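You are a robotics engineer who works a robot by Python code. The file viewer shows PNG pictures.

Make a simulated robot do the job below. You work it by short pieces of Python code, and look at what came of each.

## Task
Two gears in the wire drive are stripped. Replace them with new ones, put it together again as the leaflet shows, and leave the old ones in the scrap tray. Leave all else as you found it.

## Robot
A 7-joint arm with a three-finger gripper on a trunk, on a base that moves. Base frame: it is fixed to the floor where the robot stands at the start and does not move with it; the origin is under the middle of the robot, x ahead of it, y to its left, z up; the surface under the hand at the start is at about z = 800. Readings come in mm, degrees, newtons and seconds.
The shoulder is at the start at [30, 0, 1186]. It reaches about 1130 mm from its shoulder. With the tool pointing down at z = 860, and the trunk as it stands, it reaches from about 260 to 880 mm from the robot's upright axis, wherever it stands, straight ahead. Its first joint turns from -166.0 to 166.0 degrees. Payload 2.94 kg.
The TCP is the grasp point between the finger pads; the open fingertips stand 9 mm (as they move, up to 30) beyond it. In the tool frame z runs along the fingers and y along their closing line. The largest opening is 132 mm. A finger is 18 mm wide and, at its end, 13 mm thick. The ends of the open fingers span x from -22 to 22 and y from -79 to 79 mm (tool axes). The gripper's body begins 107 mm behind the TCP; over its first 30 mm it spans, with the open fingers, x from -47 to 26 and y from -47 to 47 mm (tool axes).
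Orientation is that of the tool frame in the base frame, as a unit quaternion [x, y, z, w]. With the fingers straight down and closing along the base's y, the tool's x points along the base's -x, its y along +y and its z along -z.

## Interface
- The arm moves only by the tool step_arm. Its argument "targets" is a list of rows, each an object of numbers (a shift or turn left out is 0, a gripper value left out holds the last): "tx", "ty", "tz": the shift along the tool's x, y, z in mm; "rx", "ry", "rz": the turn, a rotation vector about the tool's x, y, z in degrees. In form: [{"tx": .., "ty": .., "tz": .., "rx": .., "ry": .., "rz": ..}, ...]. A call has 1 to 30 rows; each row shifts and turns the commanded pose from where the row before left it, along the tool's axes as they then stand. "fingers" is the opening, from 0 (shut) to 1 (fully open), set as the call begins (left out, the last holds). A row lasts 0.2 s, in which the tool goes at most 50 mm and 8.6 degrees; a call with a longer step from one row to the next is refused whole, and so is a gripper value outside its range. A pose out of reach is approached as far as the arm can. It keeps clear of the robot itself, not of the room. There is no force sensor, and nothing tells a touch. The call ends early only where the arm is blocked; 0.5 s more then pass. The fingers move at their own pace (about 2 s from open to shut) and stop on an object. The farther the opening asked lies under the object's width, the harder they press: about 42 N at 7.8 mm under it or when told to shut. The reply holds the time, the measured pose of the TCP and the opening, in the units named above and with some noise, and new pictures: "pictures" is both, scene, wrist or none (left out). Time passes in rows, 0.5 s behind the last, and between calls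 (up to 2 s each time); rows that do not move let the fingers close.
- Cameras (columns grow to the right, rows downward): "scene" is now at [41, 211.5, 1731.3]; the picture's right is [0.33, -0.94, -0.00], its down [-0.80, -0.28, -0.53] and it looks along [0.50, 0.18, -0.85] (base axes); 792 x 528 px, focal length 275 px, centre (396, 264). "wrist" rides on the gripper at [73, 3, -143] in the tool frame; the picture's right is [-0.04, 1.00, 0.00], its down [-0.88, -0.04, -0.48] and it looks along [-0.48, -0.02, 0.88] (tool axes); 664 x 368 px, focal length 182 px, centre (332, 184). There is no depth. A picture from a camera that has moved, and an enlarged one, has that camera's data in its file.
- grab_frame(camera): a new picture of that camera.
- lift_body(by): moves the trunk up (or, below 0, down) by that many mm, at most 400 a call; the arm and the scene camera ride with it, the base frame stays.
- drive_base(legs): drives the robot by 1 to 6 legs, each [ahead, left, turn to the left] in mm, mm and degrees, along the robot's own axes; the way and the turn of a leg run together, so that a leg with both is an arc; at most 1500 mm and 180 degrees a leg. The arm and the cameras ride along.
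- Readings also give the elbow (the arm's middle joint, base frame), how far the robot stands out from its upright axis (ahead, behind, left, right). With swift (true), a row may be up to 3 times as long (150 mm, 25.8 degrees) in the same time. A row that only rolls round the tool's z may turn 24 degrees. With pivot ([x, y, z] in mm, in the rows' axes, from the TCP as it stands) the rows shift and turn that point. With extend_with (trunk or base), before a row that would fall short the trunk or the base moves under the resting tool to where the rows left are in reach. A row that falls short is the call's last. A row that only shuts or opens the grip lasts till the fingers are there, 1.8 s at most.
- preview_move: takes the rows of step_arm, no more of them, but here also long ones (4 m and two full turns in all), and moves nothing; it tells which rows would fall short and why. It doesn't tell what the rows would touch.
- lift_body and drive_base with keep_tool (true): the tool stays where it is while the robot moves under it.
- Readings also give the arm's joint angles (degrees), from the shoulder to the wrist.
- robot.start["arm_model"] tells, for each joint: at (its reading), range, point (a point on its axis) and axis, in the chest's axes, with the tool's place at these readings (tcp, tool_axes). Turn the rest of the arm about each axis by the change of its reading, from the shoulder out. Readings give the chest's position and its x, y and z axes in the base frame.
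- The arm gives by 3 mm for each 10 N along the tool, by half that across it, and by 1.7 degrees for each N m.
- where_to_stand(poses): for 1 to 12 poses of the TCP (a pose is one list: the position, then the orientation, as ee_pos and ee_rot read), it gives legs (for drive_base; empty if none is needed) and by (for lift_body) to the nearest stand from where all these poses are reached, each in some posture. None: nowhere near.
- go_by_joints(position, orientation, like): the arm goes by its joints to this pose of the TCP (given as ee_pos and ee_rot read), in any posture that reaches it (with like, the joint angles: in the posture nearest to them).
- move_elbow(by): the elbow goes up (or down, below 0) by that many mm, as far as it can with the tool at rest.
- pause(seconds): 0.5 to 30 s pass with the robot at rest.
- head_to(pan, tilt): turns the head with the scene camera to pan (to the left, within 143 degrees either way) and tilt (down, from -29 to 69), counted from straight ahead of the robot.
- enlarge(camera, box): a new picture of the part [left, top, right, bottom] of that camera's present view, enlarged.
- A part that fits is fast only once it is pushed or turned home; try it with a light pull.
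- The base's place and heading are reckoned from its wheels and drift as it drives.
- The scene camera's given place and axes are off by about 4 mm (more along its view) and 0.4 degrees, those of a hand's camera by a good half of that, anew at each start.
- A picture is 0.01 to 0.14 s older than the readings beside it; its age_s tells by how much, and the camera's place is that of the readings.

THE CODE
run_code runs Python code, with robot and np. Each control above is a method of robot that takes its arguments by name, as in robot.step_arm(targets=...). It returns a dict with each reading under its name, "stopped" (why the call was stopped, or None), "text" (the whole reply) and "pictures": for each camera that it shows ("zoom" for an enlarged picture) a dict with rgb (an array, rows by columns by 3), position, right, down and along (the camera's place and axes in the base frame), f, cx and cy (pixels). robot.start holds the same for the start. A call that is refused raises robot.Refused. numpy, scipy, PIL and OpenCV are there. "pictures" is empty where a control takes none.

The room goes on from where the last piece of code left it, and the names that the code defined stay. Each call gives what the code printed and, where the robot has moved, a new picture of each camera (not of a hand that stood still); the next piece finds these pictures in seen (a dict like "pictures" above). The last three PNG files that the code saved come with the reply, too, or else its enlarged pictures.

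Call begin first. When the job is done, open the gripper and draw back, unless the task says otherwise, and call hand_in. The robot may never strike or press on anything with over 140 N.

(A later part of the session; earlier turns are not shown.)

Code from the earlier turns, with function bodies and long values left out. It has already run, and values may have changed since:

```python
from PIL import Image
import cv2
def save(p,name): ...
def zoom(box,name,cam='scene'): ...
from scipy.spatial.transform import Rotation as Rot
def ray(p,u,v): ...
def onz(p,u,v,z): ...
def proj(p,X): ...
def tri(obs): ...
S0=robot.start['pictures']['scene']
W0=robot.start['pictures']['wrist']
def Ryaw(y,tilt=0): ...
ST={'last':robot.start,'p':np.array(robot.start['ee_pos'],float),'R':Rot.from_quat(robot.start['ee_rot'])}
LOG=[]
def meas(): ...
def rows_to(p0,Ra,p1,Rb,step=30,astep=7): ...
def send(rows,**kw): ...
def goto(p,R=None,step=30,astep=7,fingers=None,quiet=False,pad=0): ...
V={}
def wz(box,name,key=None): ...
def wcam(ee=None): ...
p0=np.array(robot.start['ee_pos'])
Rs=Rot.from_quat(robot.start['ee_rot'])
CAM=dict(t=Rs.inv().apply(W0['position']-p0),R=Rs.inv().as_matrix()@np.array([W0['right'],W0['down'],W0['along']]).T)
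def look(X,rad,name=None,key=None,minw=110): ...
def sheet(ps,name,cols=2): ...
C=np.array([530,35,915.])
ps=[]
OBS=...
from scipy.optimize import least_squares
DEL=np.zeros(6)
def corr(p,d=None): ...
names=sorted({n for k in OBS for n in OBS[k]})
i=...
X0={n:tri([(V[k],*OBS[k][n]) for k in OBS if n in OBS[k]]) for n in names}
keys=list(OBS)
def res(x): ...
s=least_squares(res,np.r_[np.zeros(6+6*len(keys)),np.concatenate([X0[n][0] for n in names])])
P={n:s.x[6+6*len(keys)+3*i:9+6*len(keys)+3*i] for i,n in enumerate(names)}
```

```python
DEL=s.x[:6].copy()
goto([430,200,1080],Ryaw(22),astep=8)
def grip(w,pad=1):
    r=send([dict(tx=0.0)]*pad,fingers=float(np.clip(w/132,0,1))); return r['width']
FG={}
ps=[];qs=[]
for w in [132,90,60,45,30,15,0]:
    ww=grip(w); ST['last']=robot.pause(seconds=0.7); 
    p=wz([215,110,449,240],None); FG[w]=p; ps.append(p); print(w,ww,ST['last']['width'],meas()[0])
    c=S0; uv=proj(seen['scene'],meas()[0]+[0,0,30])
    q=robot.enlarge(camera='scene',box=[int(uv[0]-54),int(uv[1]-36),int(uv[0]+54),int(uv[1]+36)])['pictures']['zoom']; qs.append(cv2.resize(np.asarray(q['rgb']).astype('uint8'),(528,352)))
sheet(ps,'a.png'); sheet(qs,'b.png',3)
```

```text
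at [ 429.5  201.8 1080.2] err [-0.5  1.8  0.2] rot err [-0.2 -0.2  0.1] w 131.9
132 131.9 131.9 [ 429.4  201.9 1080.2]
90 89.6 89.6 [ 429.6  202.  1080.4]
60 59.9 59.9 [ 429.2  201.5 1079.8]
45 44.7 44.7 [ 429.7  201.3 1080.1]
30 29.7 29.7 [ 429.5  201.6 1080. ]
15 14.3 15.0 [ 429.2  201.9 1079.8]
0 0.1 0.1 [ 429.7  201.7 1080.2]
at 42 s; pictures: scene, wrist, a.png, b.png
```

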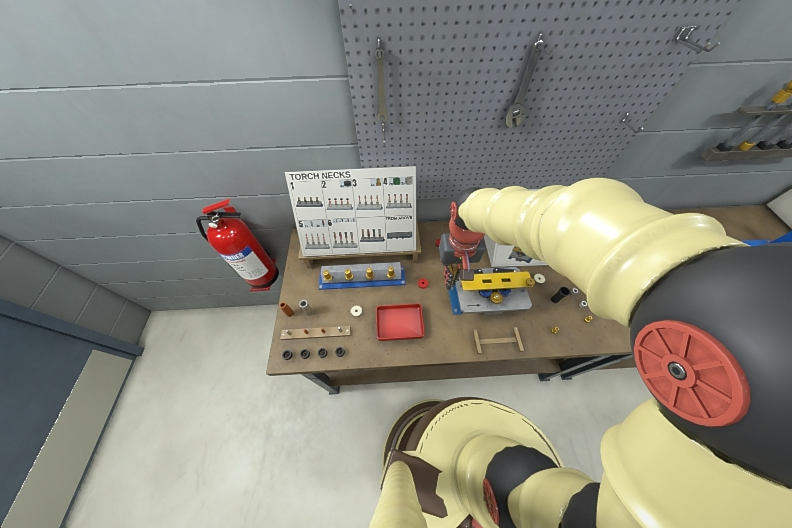

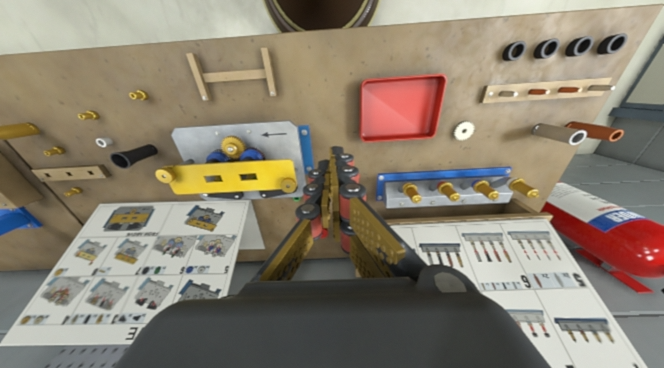

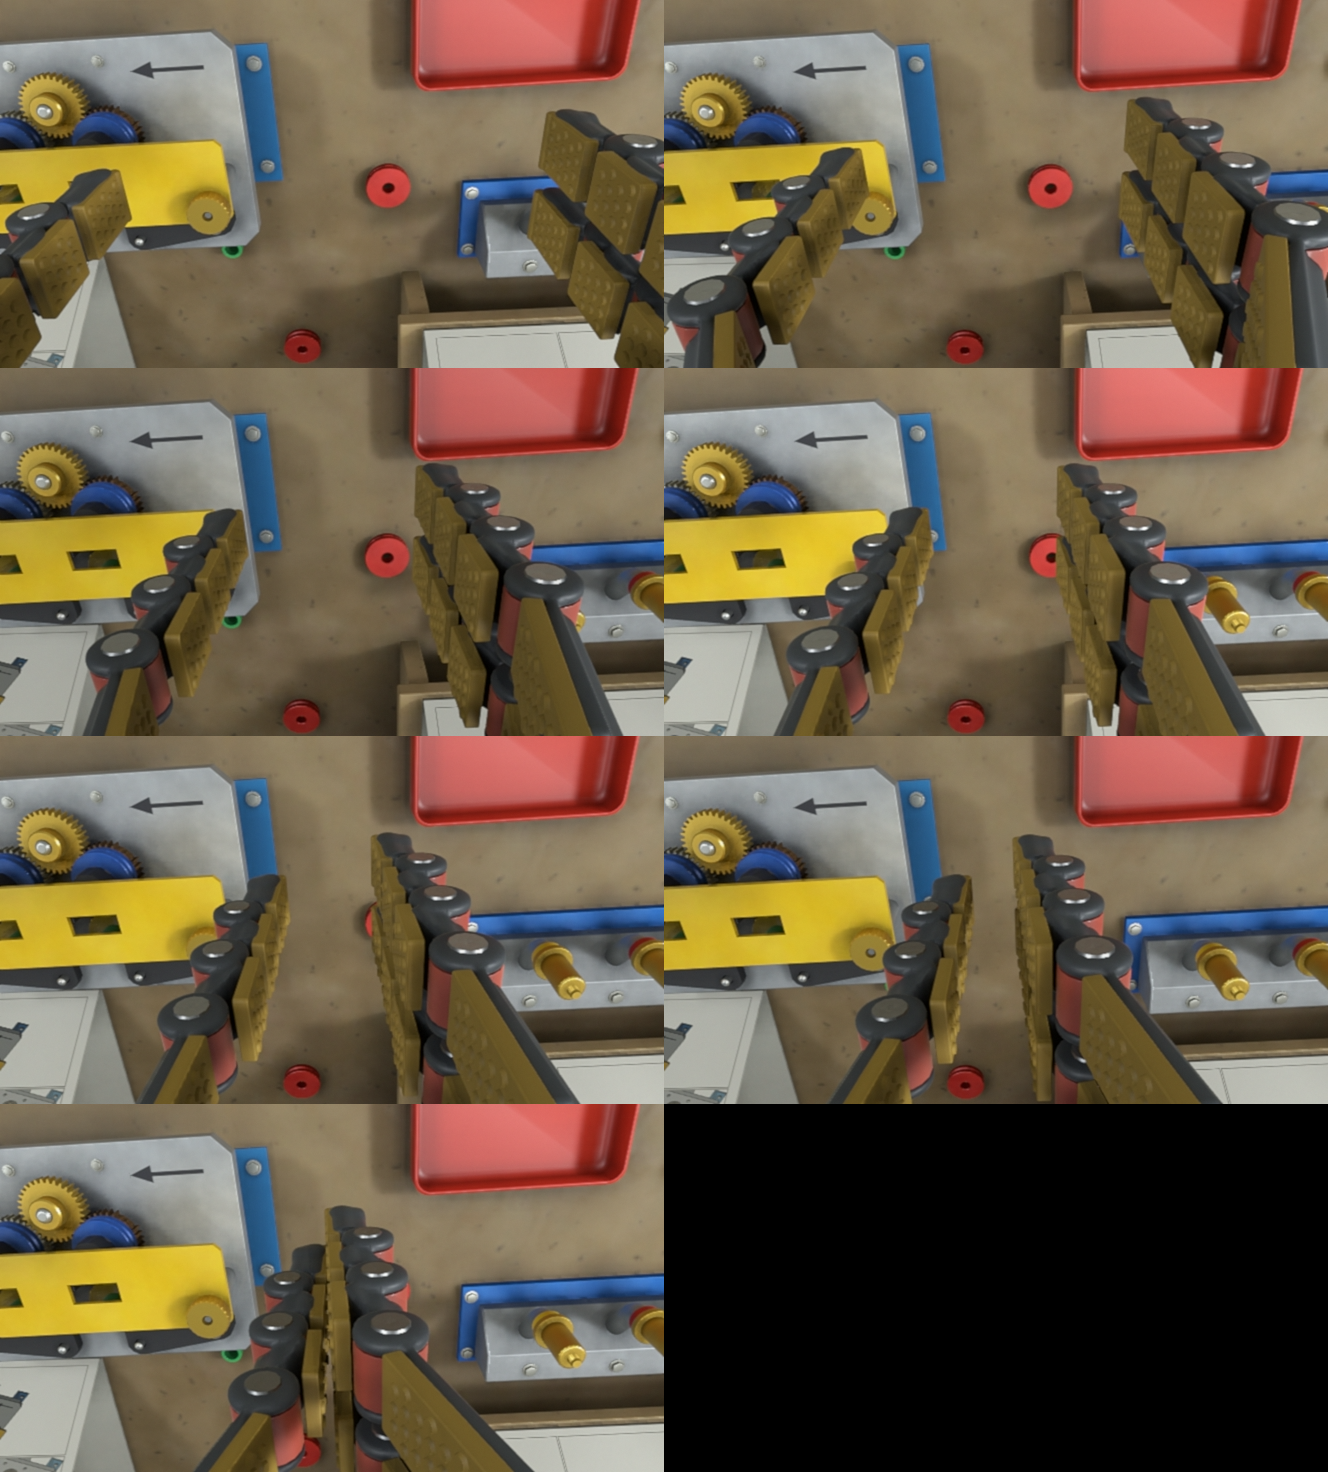

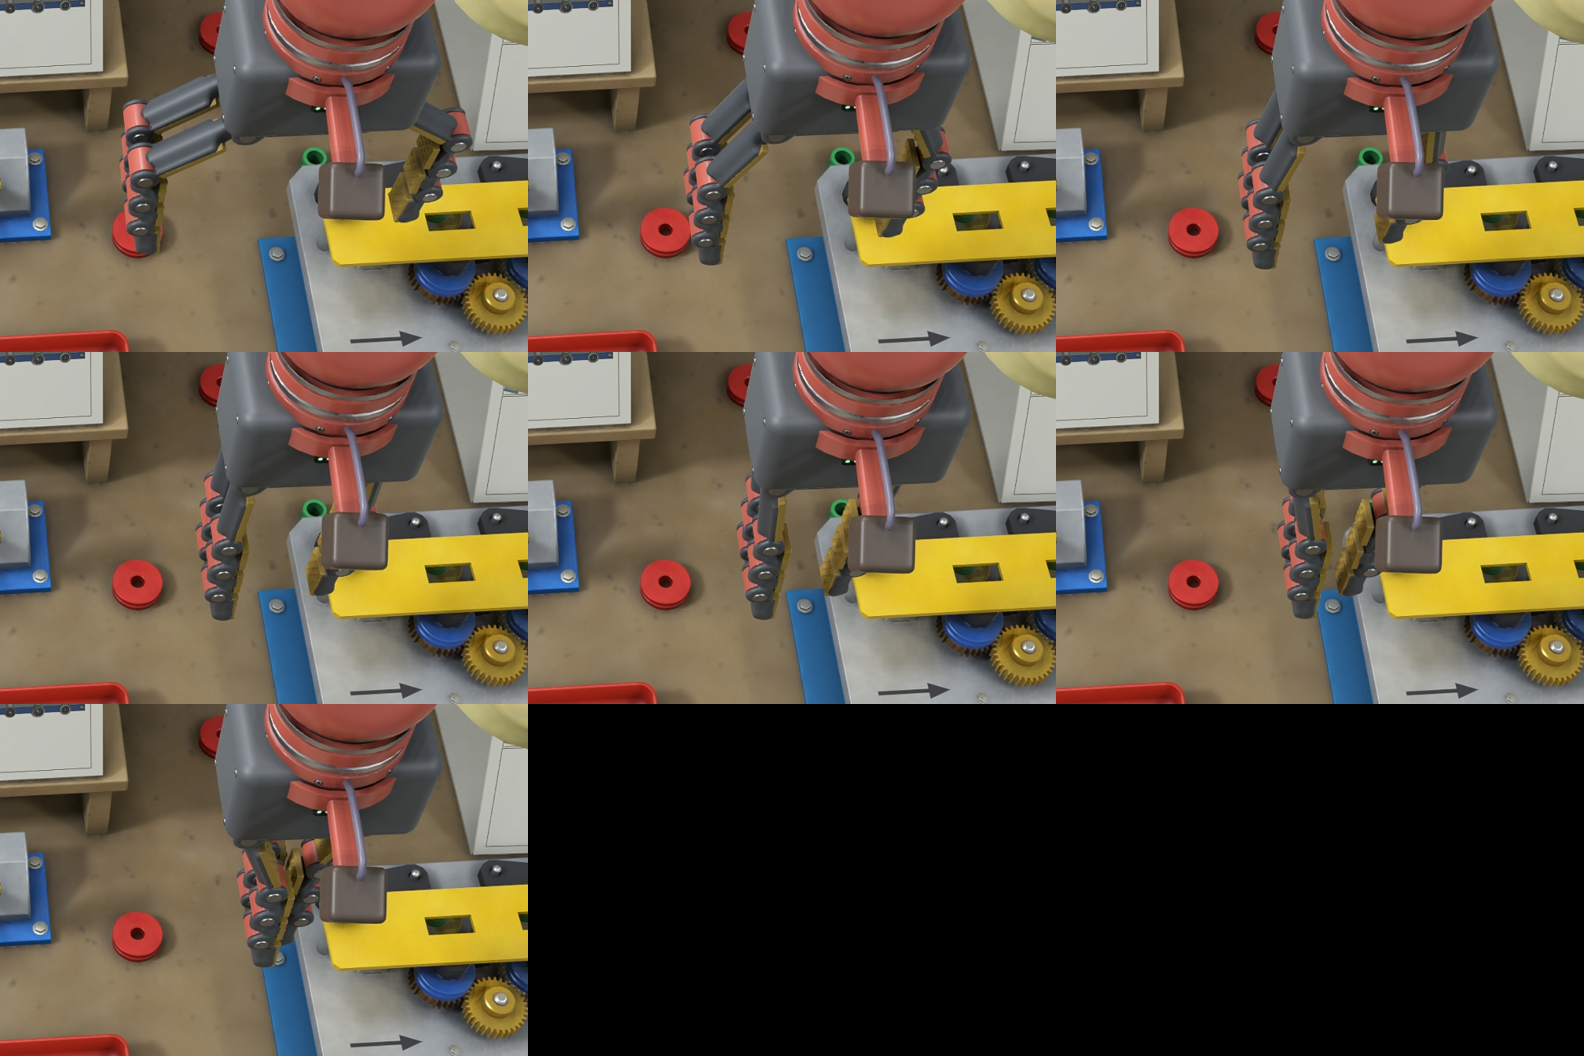

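```python
def toolcam(p):
    # camera of picture p expressed in tool frame (fixed mount)
    q=dict(p); q['position']=CAM['t']; q['right'],q['down'],q['along']=CAM['R'].T
    return corr(q)
# refine nominal mount from all views
ts=[];Ms=[]
for p in list(V.values())+list(FG.values()):
    e,R=p['ee']; ts.append(R.inv().apply(p['position']-e)); Ms.append(R.inv().as_matrix()@np.array([p['right'],p['down'],p['along']]).T)
CAM=dict(t=np.median(ts,0),R=Rot.from_matrix(Ms).mean().as_matrix())
with np.printoptions(precision=4): print(CAM); print(np.array(ts)[-7:])
tips={132:((548,111),(122,172)),90:((465,99),(198,149)),60:((417,97),(242,142)),45:((395,98),(265,141)),30:((372,99),(287,140)),15:((349,101),(308,140)),0:((326,105),(326,141))}
for w,(a,b) in tips.items():
    c=toolcam(FG[w]); o,d=ray(c,*a); A=o+d*(22-o[0])/d[0]; o,d=ray(c,*b); B=o+d*(9-o[0])/d[0]
    print(w,A,B)
YAW=23.15
O=np.array([519.1,37.6,0]); RD=Rot.from_euler('z',YAW-90,degrees=True)
def D(a,b,z): return O+RD.apply([a,b,z])
def toD(X): return RD.inv().apply(np.array(X)-O)
for n in P: print(n,toD(P[n]))
grip(132)
rows=rows_to(ST['p'],ST['R'],D(0,-70,1040),Ryaw(YAW,-40),400,90)+rows_to(D(0,-70,1040),Ryaw(YAW,-40),D(0,-70,940),Ryaw(YAW,-40),400,90)
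print(Ryaw(YAW,-40).apply([0,0,1])); print(robot.preview_move(targets=rows)['text'])
```

```text
{'t': array([  72.3736,    2.9031, -144.2324]), 'R': array([[-0.0425, -0.879 , -0.4749],
       [ 0.9991, -0.0375, -0.0201],
       [-0.0002, -0.4753,  0.8798]])}
[[  72.4163    3.0281 -143.7252]
 [  72.4972    2.4644 -144.757 ]
 [  72.33      2.6127 -144.8573]
 [  71.8175    2.7781 -145.2171]
 [  72.2706    2.6055 -144.4646]
 [  72.3309    2.6783 -144.4212]
 [  73.0582    3.2356 -144.7788]]
132 [22.  67.9  9.1] [  9.  -65.4   5.2]
90 [22.  46.2 25. ] [  9.  -45.2  22.6]
60 [22.  30.9 29.6] [  9.  -30.7  27.6]
45 [22.  23.3 29.5] [  9.  -22.5  27.7]
30 [22.  15.4 29.5] [  9.  -14.8  27.8]
15 [22.   7.5 28.3] [ 9.  -7.3 27. ]
0 [22.  -0.3 24.8] [ 9.  -0.9 25.3]
Li [-30.1 111.5 884. ]
Lo [-92.9  99.  892.7]
Ri [ 30.5 111.5 884.4]
Ro [ 93.7  99.2 890.1]
atail [-100.6  -15.7  872.7]
atip [-51.4 -15.9 873.5]
nutL [-104.9   61.1  942.5]
nutR [105.1  28.  942.4]
pin [ -0.   -0.  901.7]
rkL [-71.  -84.1 812.4]
rkR [ 70.3 -84.7 812.1]
sA [ 30.  -24.6 873.9]
sB [-30.8 -24.3 872.9]
[ 0.6  0.3 -0.8]
every row is in reach
at 45 s; pictures: scene, wrist
```

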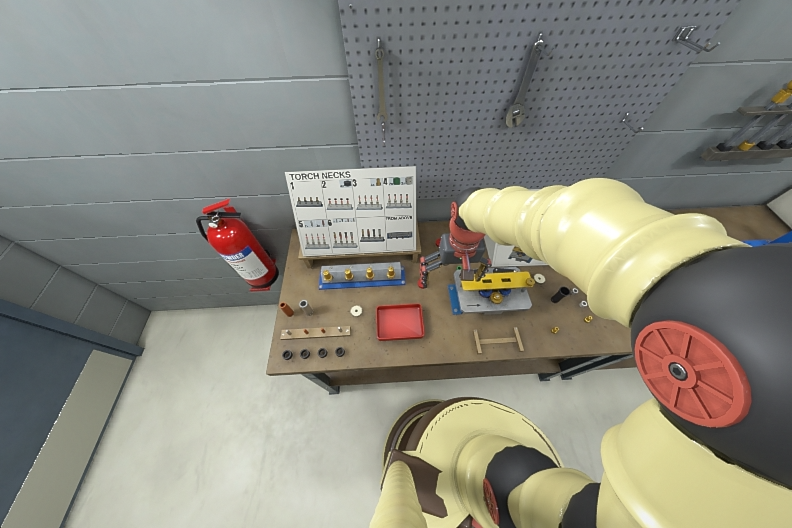

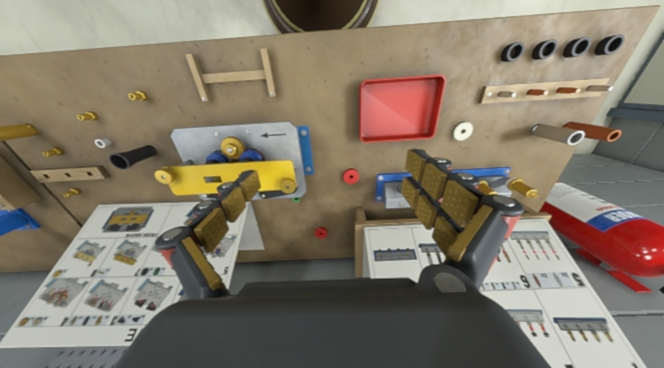

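```python
goto(D(0,-70,1040),Ryaw(YAW,-40)); goto(D(0,-75,940),step=20); ST['last']=robot.pause(seconds=0.7)
def flip(p): return np.asarray(p['rgb'])[::-1,::-1]
def big(p,name,s=2,fl=False):
    im=np.asarray(p['rgb']).astype('uint8')
    if fl: im=im[::-1,::-1]
    Image.fromarray(cv2.resize(im,None,fx=s,fy=s,interpolation=cv2.INTER_CUBIC)).save(name)
p=look(D(0,30,905),40,None,'s1'); big(p,'a.png')
p=look(D(0,30,905),85,None,'s1w'); big(p,'b.png')
```

```text
at [ 453.9   10.7 1041.9] err [-0.8  0.6  1.9] rot err [-0.  -0.1 -0.1] w 131.9
at [451.1   9.  942.3] err [1.  0.9 2.3] rot err [ 0.1 -0.1  0.1] w 131.9
at 49 s; pictures: scene, wrist, a.png, b.png
```

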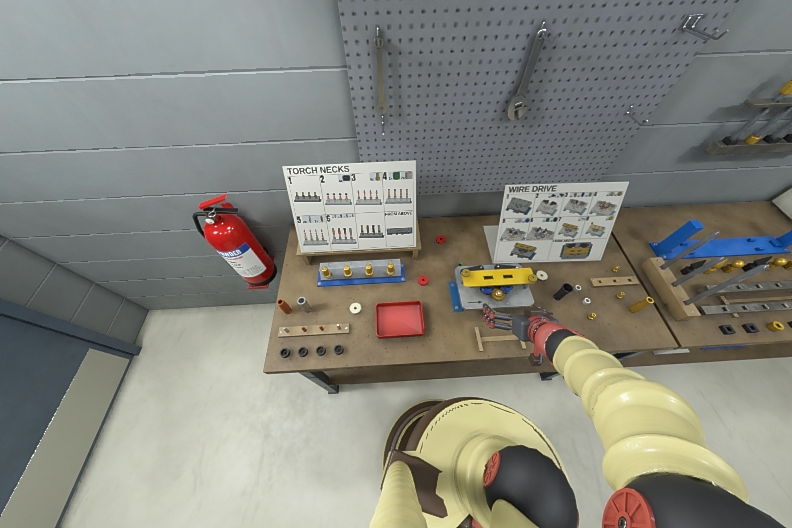

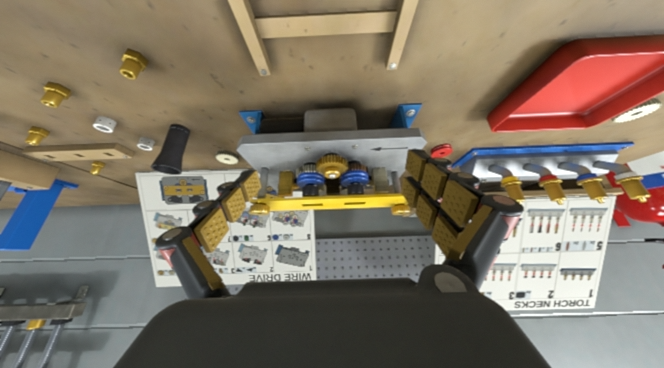

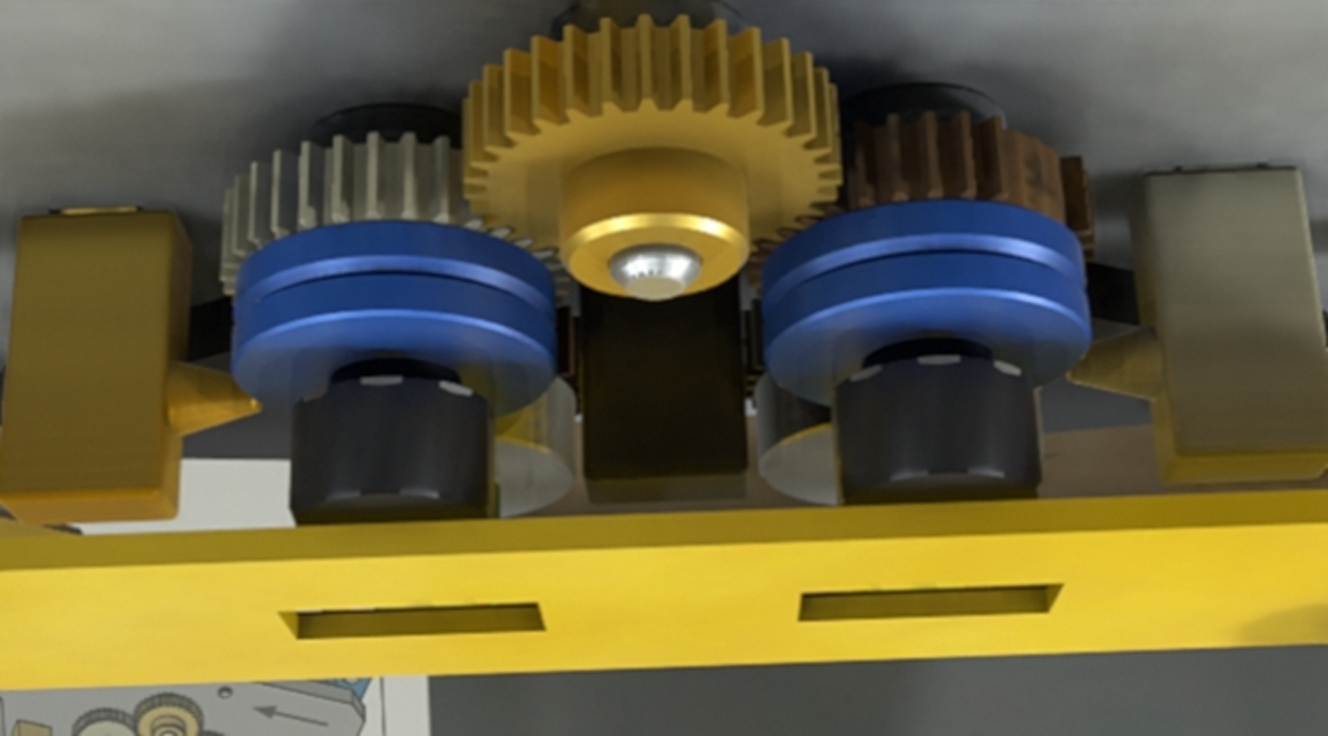

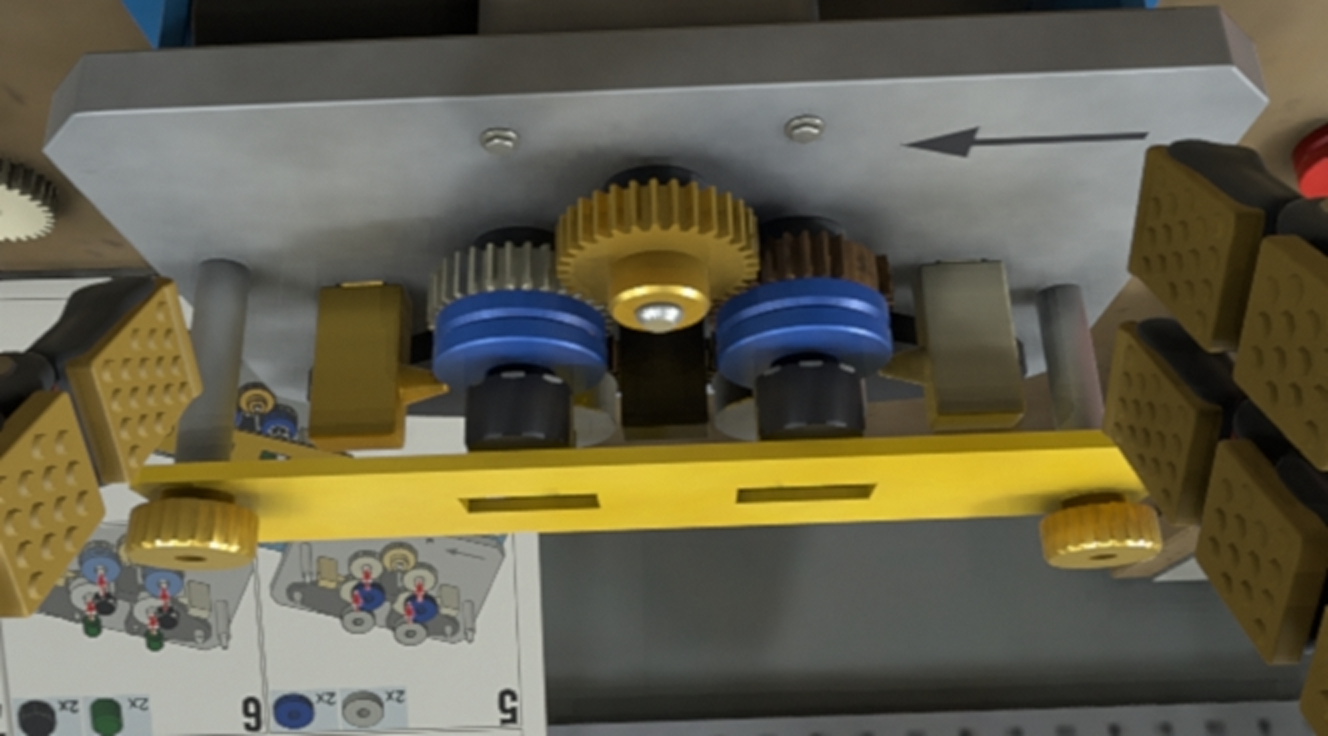

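```python
def onb(p,u,v,b):
    o,d=ray(p,u,v); o=toD(o); d=RD.inv().apply(d); return o+d*(b-o[1])/d[1]
def onzD(p,u,v,z): return toD(onz(p,u,v,z))
c=corr(V['s1w'])
for n in ['pin','sA','sB','atip','atail','nutL','nutR']: print(n,proj(c,P[n])*2)
# window corners from top views
print('win',[ (toD(t[0]),t[1]) for t in [
 tri([(corr(V['c0']),256,257),(corr(V['c5']),411,115),(corr(V['v1']),217,259),(c,459/2,499/2)]),
 tri([(corr(V['c0']),439,248),(corr(V['c5']),204,127),(corr(V['v1']),435,248),(c,877/2,484/2)])]])
print('plate front edge',onzD(c,75/2,114/2,872),onzD(c,1232/2,66/2,872))
c1=corr(V['s1'])
print('drive gear front bottom/top',onb(c1,660/2,20/2,-22),onb(c1,660/2,104/2,-22),'width',onb(c1,463/2,190/2,0),onb(c1,841/2,180/2,0))
print('hub',onb(c1,560/2,255/2,0),onb(c1,750/2,250/2,0),'pin',onb(c1,610/2,268/2,0),onb(c1,702/2,265/2,0),onb(c1,655/2,289/2,0))
for b in (28,):
  print('blue R',onb(c1,232/2,365/2,b),onb(c1,557/2,355/2,b),'blue L',onb(c1,762/2,345/2,b),onb(c1,1091/2,335/2,b))
  print('blue R front bottom/top',onb(c1,395/2,220/2,b-20),onb(c1,395/2,318/2,b-20))
  print('gear R front bottom/top',onb(c1,376/2,133/2,b-22),onb(c1,376/2,219/2,b-22))
  print('cap R',onb(c1,291/2,470/2,b),onb(c1,494/2,470/2,b),'front bottom/top',onb(c1,385/2,377/2,b-12),onb(c1,385/2,497/2,b-12))
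print('nutR',onb(c,126/2,545/2,28),onb(c,258/2,545/2,28),'front bottom/top',onb(c,190/2,500/2,13),onb(c,190/2,541/2,13))
print('cover front edge',onb(c,660/2,445/2,17),onb(c,660/2,464/2,17))
for k in ['v1','c5']:
    cc=corr(V[k])
    pts={'v1':[(63,219),(587,195),(596,203),(76,331),(70,324)],'c5':[(559,57),(567,64),(78,203)]}[k]
    print(k,[onzD(cc,*q,929) for q in pts])
```

```text
pin [660.9 306.5]
sA [501.5 133. ]
sB [808.9 116.5]
atip [906.9 138.2]
atail [1149.3  125.1]
nutL [1106.3  547.9]
nutR [191.1 547.2]
win [(array([ 49.1,  44.2, 924.7]), [6.5, 9.8, 6.2, 9.4]), (array([-49.2,  44.8, 924.4]), [6.5, 9.9, 6.8, 9.5])]
plate front edge [110.7 -34.3 872. ] [-109.7  -34.   872. ]
drive gear front bottom/top [ -1.3 -22.  885. ] [ -1.1 -22.  894.9] width [ 21.8   0.  893. ] [-20.8   0.  893.6]
hub [ 10.9   0.  901.5] [-10.2  -0.  901.8] pin [  5.4   0.  903.3] [ -4.8   0.  903.4] [  0.5   0.  906. ]
blue R [ 53.4  28.  901.9] [ 13.3  28.  902.2] blue L [-12.   28.  901.9] [-52.2  28.  902.2]
blue R front bottom/top [ 30.6   8.  892.5] [ 30.4   8.  904.9]
gear R front bottom/top [ 32.7   6.  882.1] [ 32.5   6.  893.3]
cap R [ 45.7  28.  915.9] [ 21.1  28.  916.8] front bottom/top [ 32.6  16.  909. ] [ 32.4  16.  923.7]
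nutR [119.7  28.  941.4] [ 90.3  28.  942.5] front bottom/top [100.  13. 936.] [ 99.   13.  944.8]
cover front edge [  1.4  17.  926.4] [  1.5  17.  930.6]
v1 [array([111.7,  14.8, 929. ]), array([-112.4,   16.5,  929. ]), array([-116.6,   20.6,  929. ]), array([116.8,  73.3, 929. ]), array([118.8,  69.2, 929. ])]
c5 [array([113.5,  71.7, 929. ]), array([117.4,  68.5, 929. ]), array([-117.6,   16.8,  929. ])]
at 49 s; pictures: none, as the robot has not moved
```

```python
OBS['s1w']=dict(pin=(330,159.5),sA=(250,70.5),sB=(402.5,65),atip=(451.5,72.5),atail=(574,67.5),nutL=(551.5,278),nutR=(96,278.5))
goto(D(0,-70,1040),step=20)
ps=[]
for k,(pos,R) in enumerate([(D(-60,40,1020),Ryaw(YAW-90,-25)),(D(0,20,1030),Ryaw(YAW,15)),(D(60,40,1020),Ryaw(YAW+90,-25))]):
    goto(pos,R,astep=8); ST['last']=robot.pause(seconds=0.7)
    ps.append(look(D(0,40,900),100,None,f't{k}'))
sheet(ps,'a.png')
for k in range(3):
    c=corr(V[f't{k}']); print(k,{n:tuple(np.round(proj(c,P[n])).astype(int).tolist()) for n in P})
```

```text
at [ 453.5   13.  1041.7] err [-1.2  2.9  1.7] rot err [0.  0.  0.1] w 131.9
at [ 531.4  110.1 1021.5] err [-0.9  1.6  1.5] rot err [ 0.1 -0.1 -0.1] w 131.9
at [ 534.8   74.9 1025.3] err [-2.7 29.4 -4.7] rot err [ -9.1 -20.6 -39.4] w 131.9
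at [ 533.9   46.3 1027.1] err [-45.6  48.1   7.1] rot err [-19.   -7.4 -89.1] w 131.9
0 {'Li': (463, 117), 'Lo': (462, -5), 'Ri': (447, 206), 'Ro': (417, 280), 'atail': (186, -31), 'atip': (211, 79), 'nutL': (381, 29), 'nutR': (318, 357), 'pin': (255, 195), 'rkL': (90, -10), 'rkR': (165, 192), 'sA': (226, 204), 'sB': (204, 116)}
1 {'Li': (456, 231), 'Lo': (547, 153), 'Ri': (376, 285), 'Ro': (292, 324), 'atail': (416, -58), 'atip': (337, 23), 'nutL': (547, 106), 'nutR': (171, 311), 'pin': (278, 131), 'rkL': (293, -123), 'rkR': (149, 62), 'sA': (223, 117), 'sB': (297, 39)}
2 {'Li': (378, 280), 'Lo': (485, 283), 'Ri': (286, 270), 'Ro': (191, 250), 'atail': (555, 68), 'atip': (449, 64), 'nutL': (540, 284), 'nutR': (112, 185), 'pin': (336, 111), 'rkL': (512, -119), 'rkR': (234, -114), 'sA': (286, 40), 'sB': (408, 44)}
at 62 s; pictures: scene, wrist, a.png
```

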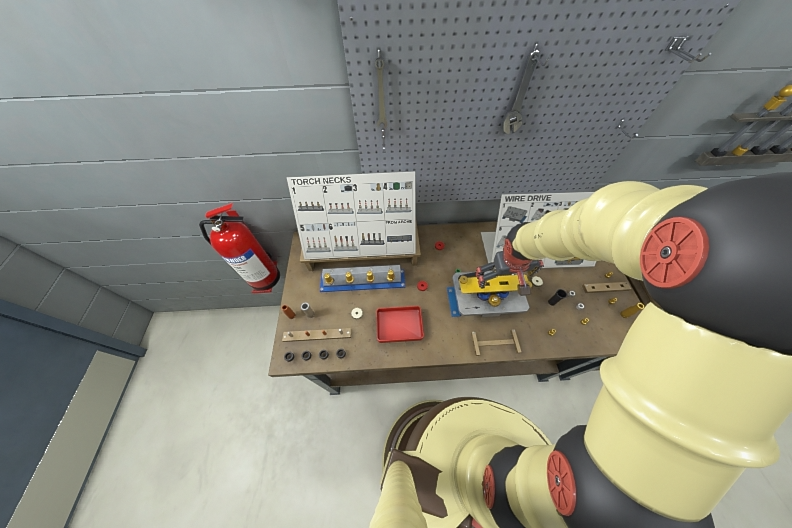

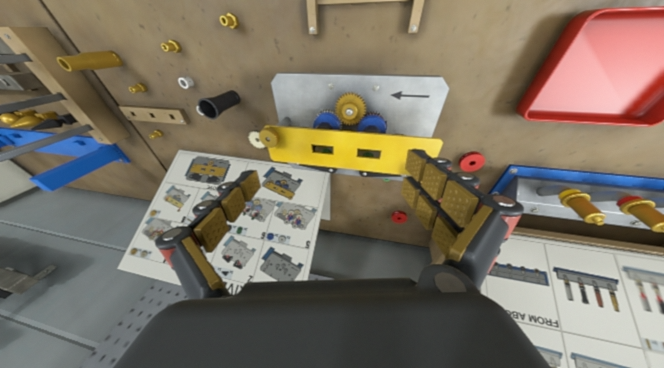

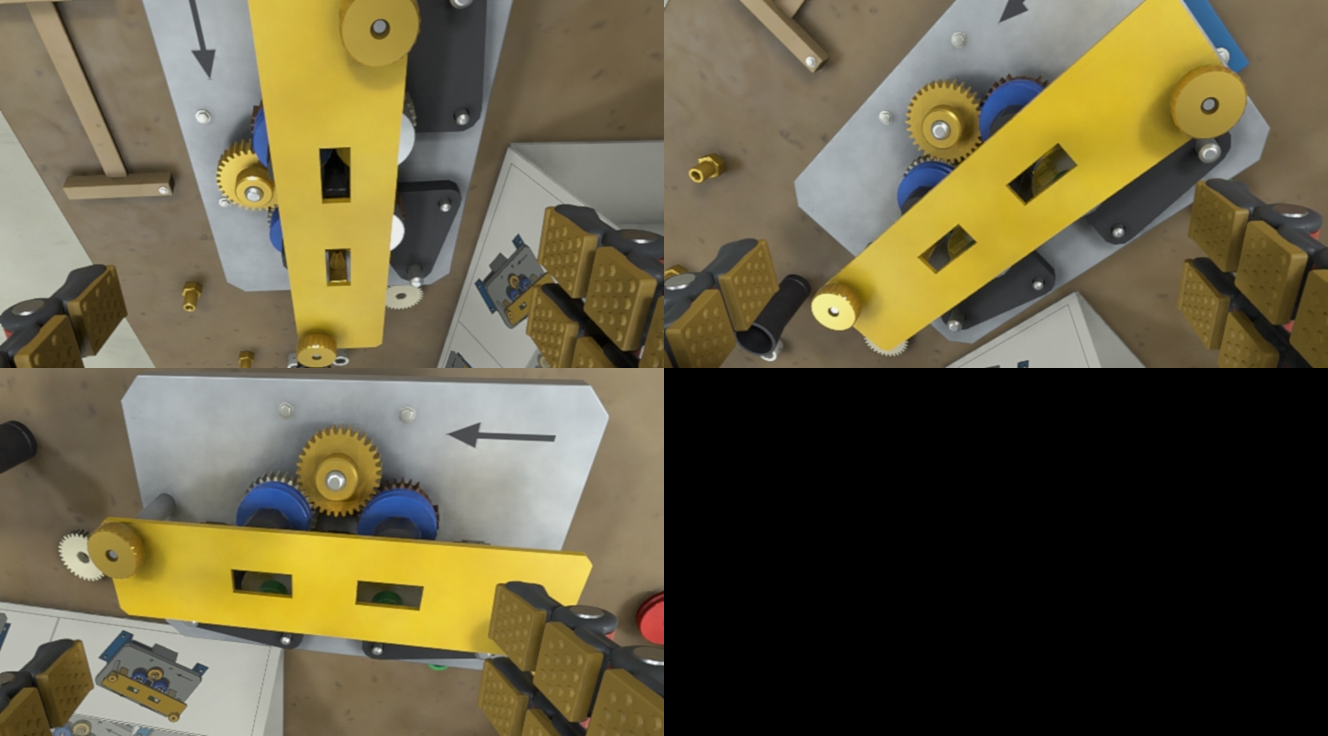

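```python
print(ST['last']['text'])
ST['p'],ST['R']=meas()
print(robot.preview_move(targets=rows_to(ST['p'],ST['R'],D(0,20,1050),Ryaw(YAW),400,90))['text'])
class Short(Exception): pass
def send(rows,**kw):
    r=robot.step_arm(targets=rows,**kw); ST['last']=r; LOG.append((r['clock'],r['ee_pos'],r['ee_rot'],r['width'],r['text']))
    return r
def goto(p,R=None,step=30,astep=7,fingers=None,quiet=False,pad=0,tol=8):
    p=np.array(p,float); R=ST['R'] if R is None else R
    rows=rows_to(ST['p'],ST['R'],p,R,step,astep)+[dict(tx=0.0)]*pad
    for i in range(0,len(rows),30):
        kw={} if fingers is None else {'fingers':float(fingers)}
        r=send(rows[i:i+30],**kw)
        if r['stopped'] or 'short' in r['text'] or not r['text'].startswith('clock'):
            print('NOTE',r['stopped'],r['text'])
            if r['stopped'] or 'short' in r['text']:
                ST['p'],ST['R']=meas(); raise Short()
    ST['p'],ST['R']=p,R
    mp,mR=meas(); re=np.degrees((mR*R.inv()).as_rotvec())
    if not quiet: print('atD',toD(mp),'errD',RD.inv().apply(mp-p),'rot err',np.round(re,2),'w',r['width'])
    if np.linalg.norm(mp-p)>tol or np.linalg.norm(re)>4:
        print(r['text']); ST['p'],ST['R']=meas(); raise Short()
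    return r
```

```text
clock: 62.4
ee_pos: [533.8, 46.5, 1027.3]
ee_rot: [-0.222, 0.964, -0.084, 0.119]
width: 131.9
joint angles: [-9.7, 8.0, 19.2, 119.2, 154.7, -20.8, -173.3]
elbow: [199.9, 28.8, 1608.5]
trunk travel left (down, up): [-270.0, 270.0]
robot x, y, heading: [1.5, -0.5, 0.1]
stands out: [576.0, 270.0, 300.0, 270.0]
chest position: [5.4, 1.7, 1205.4]
chest axes: [[1.0, 0.0, -0.0038], [0.0, 1.0, -0.0015], [0.0038, 0.0015, 1.0]]
head pan, tilt: [19.3, 57.9]
would fall short: row 1 (row 1: joint 7 at its end (1 is at the shoulder); short by 23.0 mm and 16.0 degrees; another posture of the arm reaches the last pose; with extend_with the robot looks for a place from which the rows are in reach)
at 62 s; pictures: scene, wrist
```

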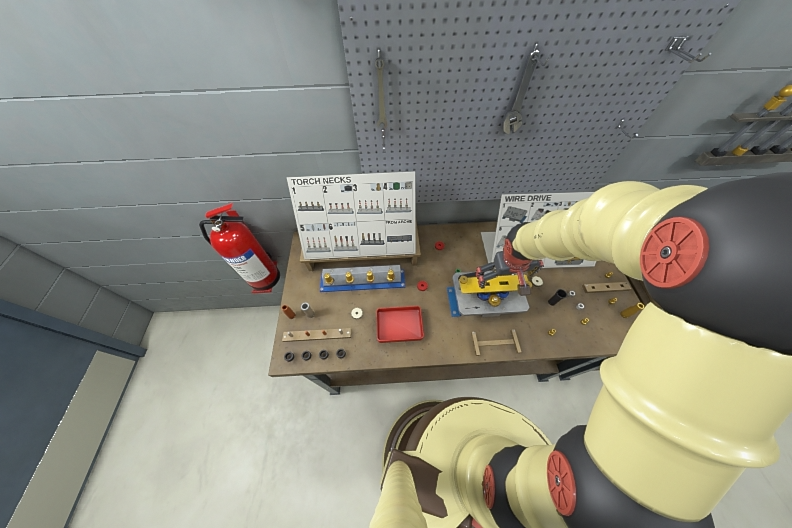

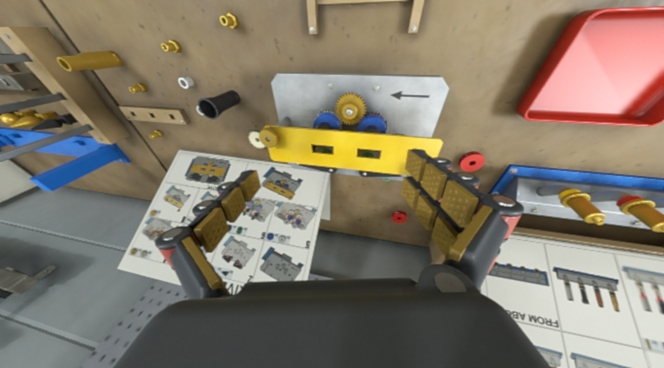

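```python
tgt=ST['p']+[-40,0,130]
print(robot.preview_move(targets=rows_to(ST['p'],ST['R'],tgt,ST['R'],400,90))['text'])
try:
    goto(tgt)
except Short: pass
print(ST['last']['joint angles'],meas()[0])
```

```text
would fall short: row 1 (row 1: joint 7 at its end (1 is at the shoulder); short by 117.0 mm and 0.0 degrees; another posture of the arm reaches the last pose; with extend_with the robot looks for a place from which the rows are in reach)
NOTE None clock: 63.2
ee_pos: [528.5, 46.1, 1045.6]
ee_rot: [-0.221, 0.964, -0.085, 0.121]
width: 131.9
joint angles: [-10.0, 11.7, 7.7, 126.2, 154.8, -21.5, -173.3]
elbow: [185.5, 28.9, 1624.6]
out of reach, approached as far as the arm can: row 1 (row 1: joint 7 at its end (1 is at the shoulder); short by 7.0 mm and 0.0 degrees)
joints allow a turn about the tool's z of: [340.0, 0.0]
trunk travel left (down, up): [-270.0, 270.0]
robot x, y, heading: [1.5, -0.5, 0.1]
stands out: [569.0, 270.0, 300.0, 270.0]
chest position: [5.6, 1.7, 1205.4]
chest axes: [[1.0, 0.0, -0.0039], [0.0, 1.0, -0.0015], [0.0039, 0.0015, 1.0]]
head pan, tilt: [19.3, 57.9]
[-10.0, 11.7, 7.7, 126.2, 154.8, -21.5, -173.3] [ 528.5   46.1 1045.6]
at 63 s; pictures: scene, wrist
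```

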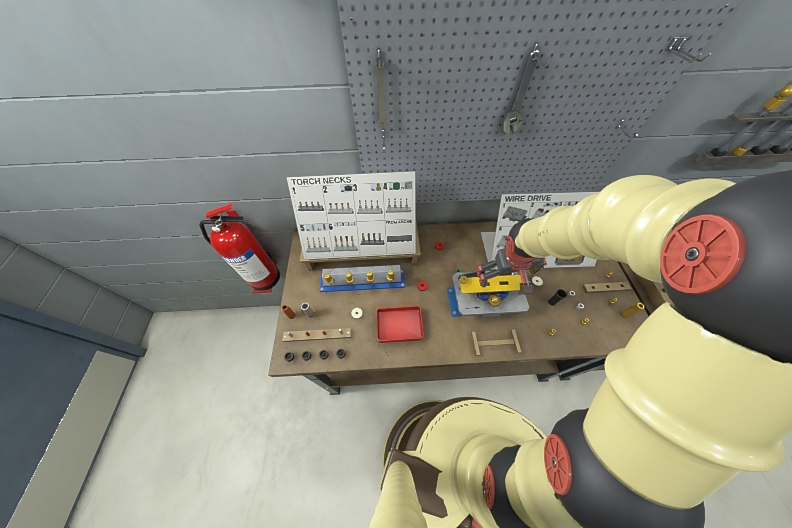

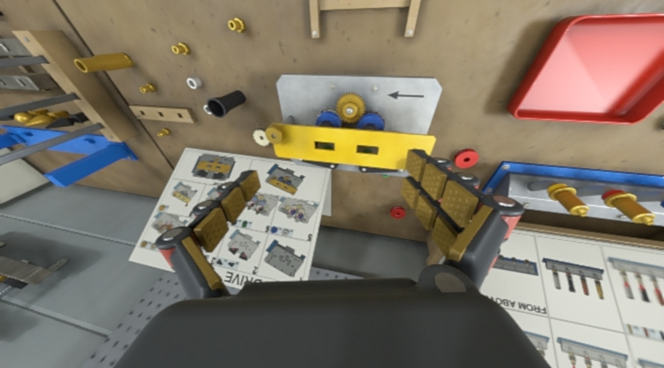

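```python
r=robot.lift_body(by=150); ST['last']=r; print(r['ee_pos'],r['stopped'])
r=robot.go_by_joints(position=[470,20,1230],orientation=list(Ryaw(YAW).as_quat()),like=[0,-5,23,110,0,52,-22]); ST['last']=r; print(r['text'])
assert r['ee_pos'][2]>1200
r=robot.lift_body(by=-150); ST['last']=r; print(r['text'])
ST['p'],ST['R']=meas()
```

```text
[526.5, 46.1, 1195.7] None
clock: 70.1
ee_pos: [470.4, 19.7, 1230.1]
ee_rot: [-0.2, 0.98, -0.001, -0.002]
width: 131.9
joint angles: [-2.5, 5.9, 8.6, 121.5, -0.1, 44.1, -20.6]
elbow: [147.1, 6.2, 1765.7]
trunk travel left (down, up): [-420.0, 120.0]
robot x, y, heading: [1.5, -0.5, 0.1]
stands out: [524.0, 270.0, 299.0, 270.0]
chest position: [3.5, 1.7, 1339.1]
chest axes: [[1.0, 0.0, -0.0033], [0.0, 1.0, -0.001], [0.0033, 0.001, 1.0]]
head pan, tilt: [19.3, 57.9]
clock: 72.5
ee_pos: [470.0, 20.1, 1080.8]
ee_rot: [-0.2, 0.98, -0.001, -0.002]
width: 131.9
joint angles: [-2.5, 5.8, 8.8, 121.2, -0.1, 44.2, -20.5]
elbow: [148.8, 6.4, 1619.6]
trunk travel left (down, up): [-254.0, 286.0]
robot x, y, heading: [1.5, -0.5, 0.1]
stands out: [524.0, 270.0, 299.0, 270.0]
chest position: [4.1, 2.0, 1189.5]
chest axes: [[1.0, 0.0, -0.0033], [0.0, 1.0, -0.0011], [0.0033, 0.0011, 1.0]]
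head pan, tilt: [19.3, 57.9]
at 72 s; pictures: scene, wrist
```

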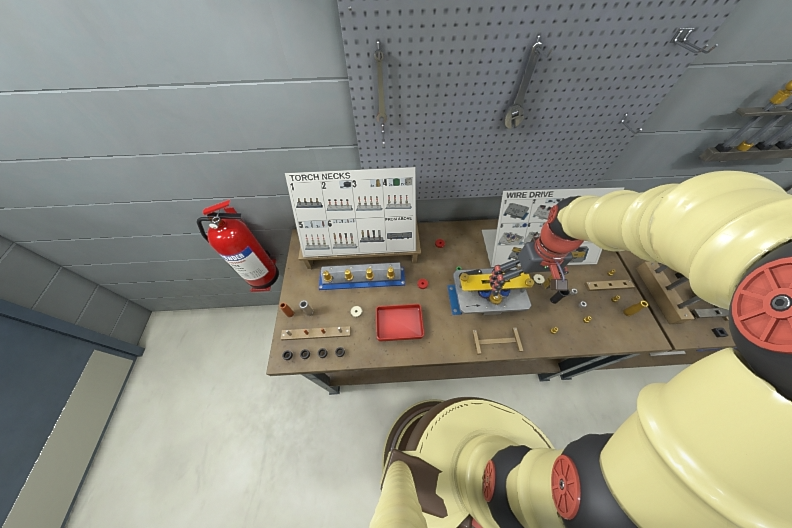

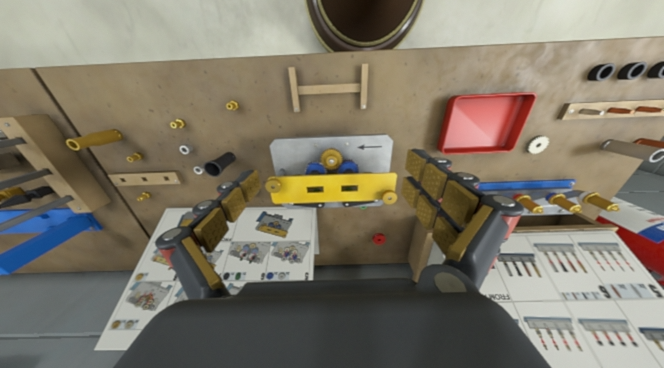

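```python
OBS['t0']=dict(pin=(254,194),sB=(203,116),sA=(224,202),atip=(209,79),nutL=(380,27),nutR=(317,356),Li=(462,118),Ri=(446,205),Ro=(416,280),rkR=(164,190))
OBS['t1']=dict(pin=(276,130),sA=(221,117),sB=(295,39),atip=(336,22),nutL=(545,105),nutR=(170,310),Li=(455,232),Lo=(545,152),Ri=(374,285),Ro=(290,324),rkR=(147,61))
OBS['t2']=dict(pin=(335,113),sA=(286,42),sB=(408,47),atip=(447,66),atail=(555,70),nutR=(111,187),Ri=(286,272),Li=(377,282))
def BA(OBS,show=True):
    keys=list(OBS); names=sorted({n for k in OBS for n in OBS[k]})
    X0=[P[n] if n in P else tri([(V[k],*OBS[k][n]) for k in OBS if n in OBS[k]])[0] for n in names]
    def res(x):
        d=x[:6];dv=x[6:6+6*len(keys)].reshape(-1,6);X=x[6+6*len(keys):].reshape(-1,3);o=[]
        for j,k in enumerate(keys):
            c=corr(corr(V[k],d),np.r_[0,0,0,dv[j,3:]]); c['position']=c['position']+dv[j,:3]
            ns=list(OBS[k]); o.append(((proj(c,X[[names.index(n) for n in ns]])-np.array([OBS[k][n] for n in ns]))/0.6).ravel())
        return np.concatenate(o+[d[:3]/2,d[3:]/0.25,dv[:,:3].ravel()/0.7,dv[:,3:].ravel()/0.08])
    s=least_squares(res,np.r_[np.zeros(6+6*len(keys)),np.concatenate(X0)],loss='soft_l1',f_scale=2)
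    Pn={n:s.x[6+6*len(keys)+3*i:9+6*len(keys)+3*i] for i,n in enumerate(names)}
    if show:
      with np.printoptions(precision=2):
        print(s.x[:6],np.std(s.fun))
        for j,k in enumerate(keys): print(k,s.x[6+6*j:12+6*j])
        for n in Pn: print(n,toD(Pn[n]))
    return s.x[:6],Pn
DEL,P=BA(OBS)
def ortho(p,z,a0,a1,b0,b1,s=2,grid=50,cc=True):
    c=corr(p) if cc else p
    aa,bb=np.meshgrid(np.arange(a0,a1,1/s),np.arange(b1,b0,-1/s))
    X=O+RD.apply(np.stack([aa.ravel(),bb.ravel(),np.full(aa.size,z)],1))
    uv=proj(c,X).astype('float32').reshape(*aa.shape,2)
    im=cv2.remap(np.asarray(p['rgb']).astype('uint8'),uv[...,0],uv[...,1],cv2.INTER_CUBIC)
    if grid:
        ov=im.copy()
        for a in np.arange(np.ceil(a0/grid)*grid,a1,grid):
            x=int(round((a-a0)*s)); cv2.line(ov,(x,0),(x,im.shape[0]),(0,255,255),1); cv2.putText(im,'%g'%a,(x+2,12),0,0.4,(255,255,255),1); cv2.putText(ov,'%g'%a,(x+2,12),0,0.4,(255,255,255),1)
        for b in np.arange(np.ceil(b0/grid)*grid,b1,grid):
            y=int(round((b1-b)*s)); cv2.line(ov,(0,y),(im.shape[1],y),(0,255,255),1); cv2.putText(im,'%g'%b,(2,y-2),0,0.4,(255,255,255),1); cv2.putText(ov,'%g'%b,(2,y-2),0,0.4,(255,255,255),1)
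        im=cv2.addWeighted(im,0.7,ov,0.3,0)
    return im
p=wz([90,40,600,322],None,'wide0')
Image.fromarray(ortho(p,800,-560,480,-220,280,1.5)).save('a.png')
```

```text
[ 0.92 -0.32 -0.42 -0.03  0.04  0.05] 0.6712225408978856
c0 [-0.14  0.06  0.04  0.03  0.02 -0.09]
c1 [ 0.93  0.09  0.08 -0.02 -0.06  0.03]
c2 [-0.48  0.32  0.88 -0.03  0.01  0.02]
c3 [-0.45  0.26  0.37  0.03  0.02  0.02]
c4 [-0.09 -0.04  0.47 -0.03 -0.02  0.05]
c5 [ 0.37 -0.12 -0.51  0.   -0.03  0.02]
v1 [-0.01  0.03 -0.69  0.01  0.01 -0.04]
s1w [-0.32  0.22 -0.61  0.03  0.    0.03]
t0 [ 0.35 -0.64  0.52 -0.05  0.04  0.01]
t1 [ 0.33  0.1  -0.02 -0.01  0.02 -0.01]
t2 [-0.38 -0.33 -0.52  0.05  0.   -0.03]
Li [-29.75 110.86 886.79]
Lo [-92.24  98.61 894.71]
Ri [ 30.32 110.99 886.62]
Ro [ 93.13  98.39 892.6 ]
atail [-100.23  -15.48  874.79]
atip [-51.1  -15.66 875.3 ]
nutL [-104.34   61.01  944.24]
nutR [104.42  27.9  944.22]
pin [ -0.12   0.14 903.94]
rkL [-70.7  -83.55 814.72]
rkR [ 69.89 -84.49 813.75]
sA [ 29.8  -24.38 875.65]
sB [-30.6  -23.88 875.48]
at 72 s; pictures: a.png
```

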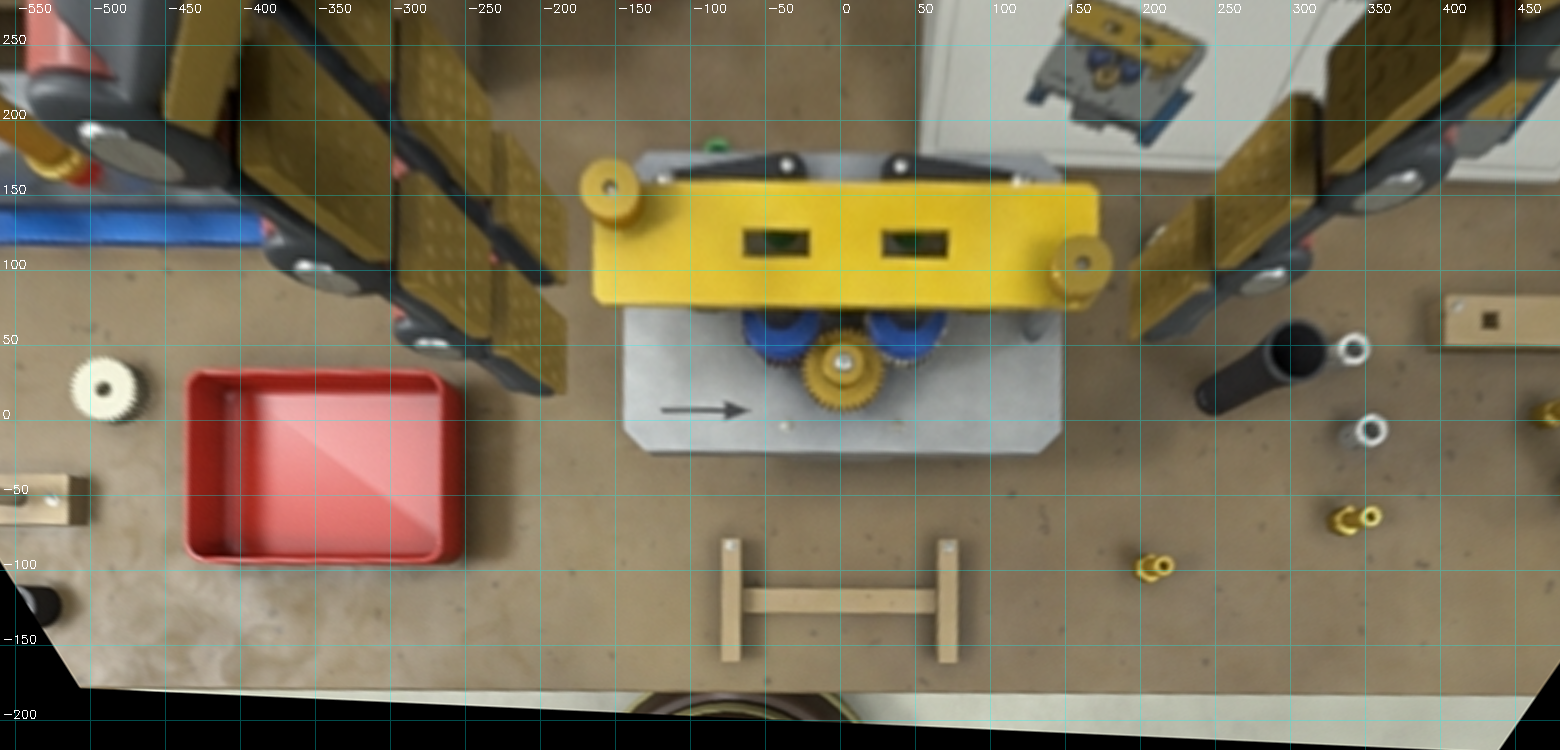

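```python
TIP=30.0
def settle(t=0.6): ST['last']=robot.pause(seconds=t); return ST['last']
def gD(a,b,ztip,yaw=None,**kw):
    R=None if yaw is None else Ryaw(YAW+yaw)
    return goto(D(a,b,ztip+TIP),R,**kw)
def camtool(p):
    # tool pose (position of TCP, rotation) implied by the camera data of picture p
    M=np.array([p['right'],p['down'],p['along']]).T
    R=Rot.from_matrix(M@CAM['R'].T); return np.array(p['position'])-R.apply(CAM['t']),R
def tipview(name=None,key=None,rad=45,off=(0,0,TIP)):
    e,R=meas(); p=look(e+R.apply(off),rad,None,key)
    e2,R2=camtool(p)
    with np.printoptions(precision=2): print('tip by reading',toD(e+R.apply([0,0,TIP])),' by camera',toD(e2+R2.apply([0,0,TIP])),'w',ST['last']['width'])
    if name: big(p,name)
    return p
gD(104.4,27.9,1000,0,fingers=50/132)
gD(104.4,27.9,955,step=15); settle()
p=tipview('a.png')
print(proj(corr(p),P['nutR'])*2)
```

```text
atD [ 103.    28.5 1028.7] errD [-1.4  0.6 -1.3] rot err [ 0.5 -0.  -0.1] w 50.2
atD [104.4  29.2 985.4] errD [-0.   1.3  0.4] rot err [ 0.6 -0.1 -0.1] w 50.2
tip by reading [103.95  29.25 955.5 ]  by camera [104.25  30.   953.72] w 50.2
[654.2 325.3]
at 77 s; pictures: scene, wrist, a.png
```

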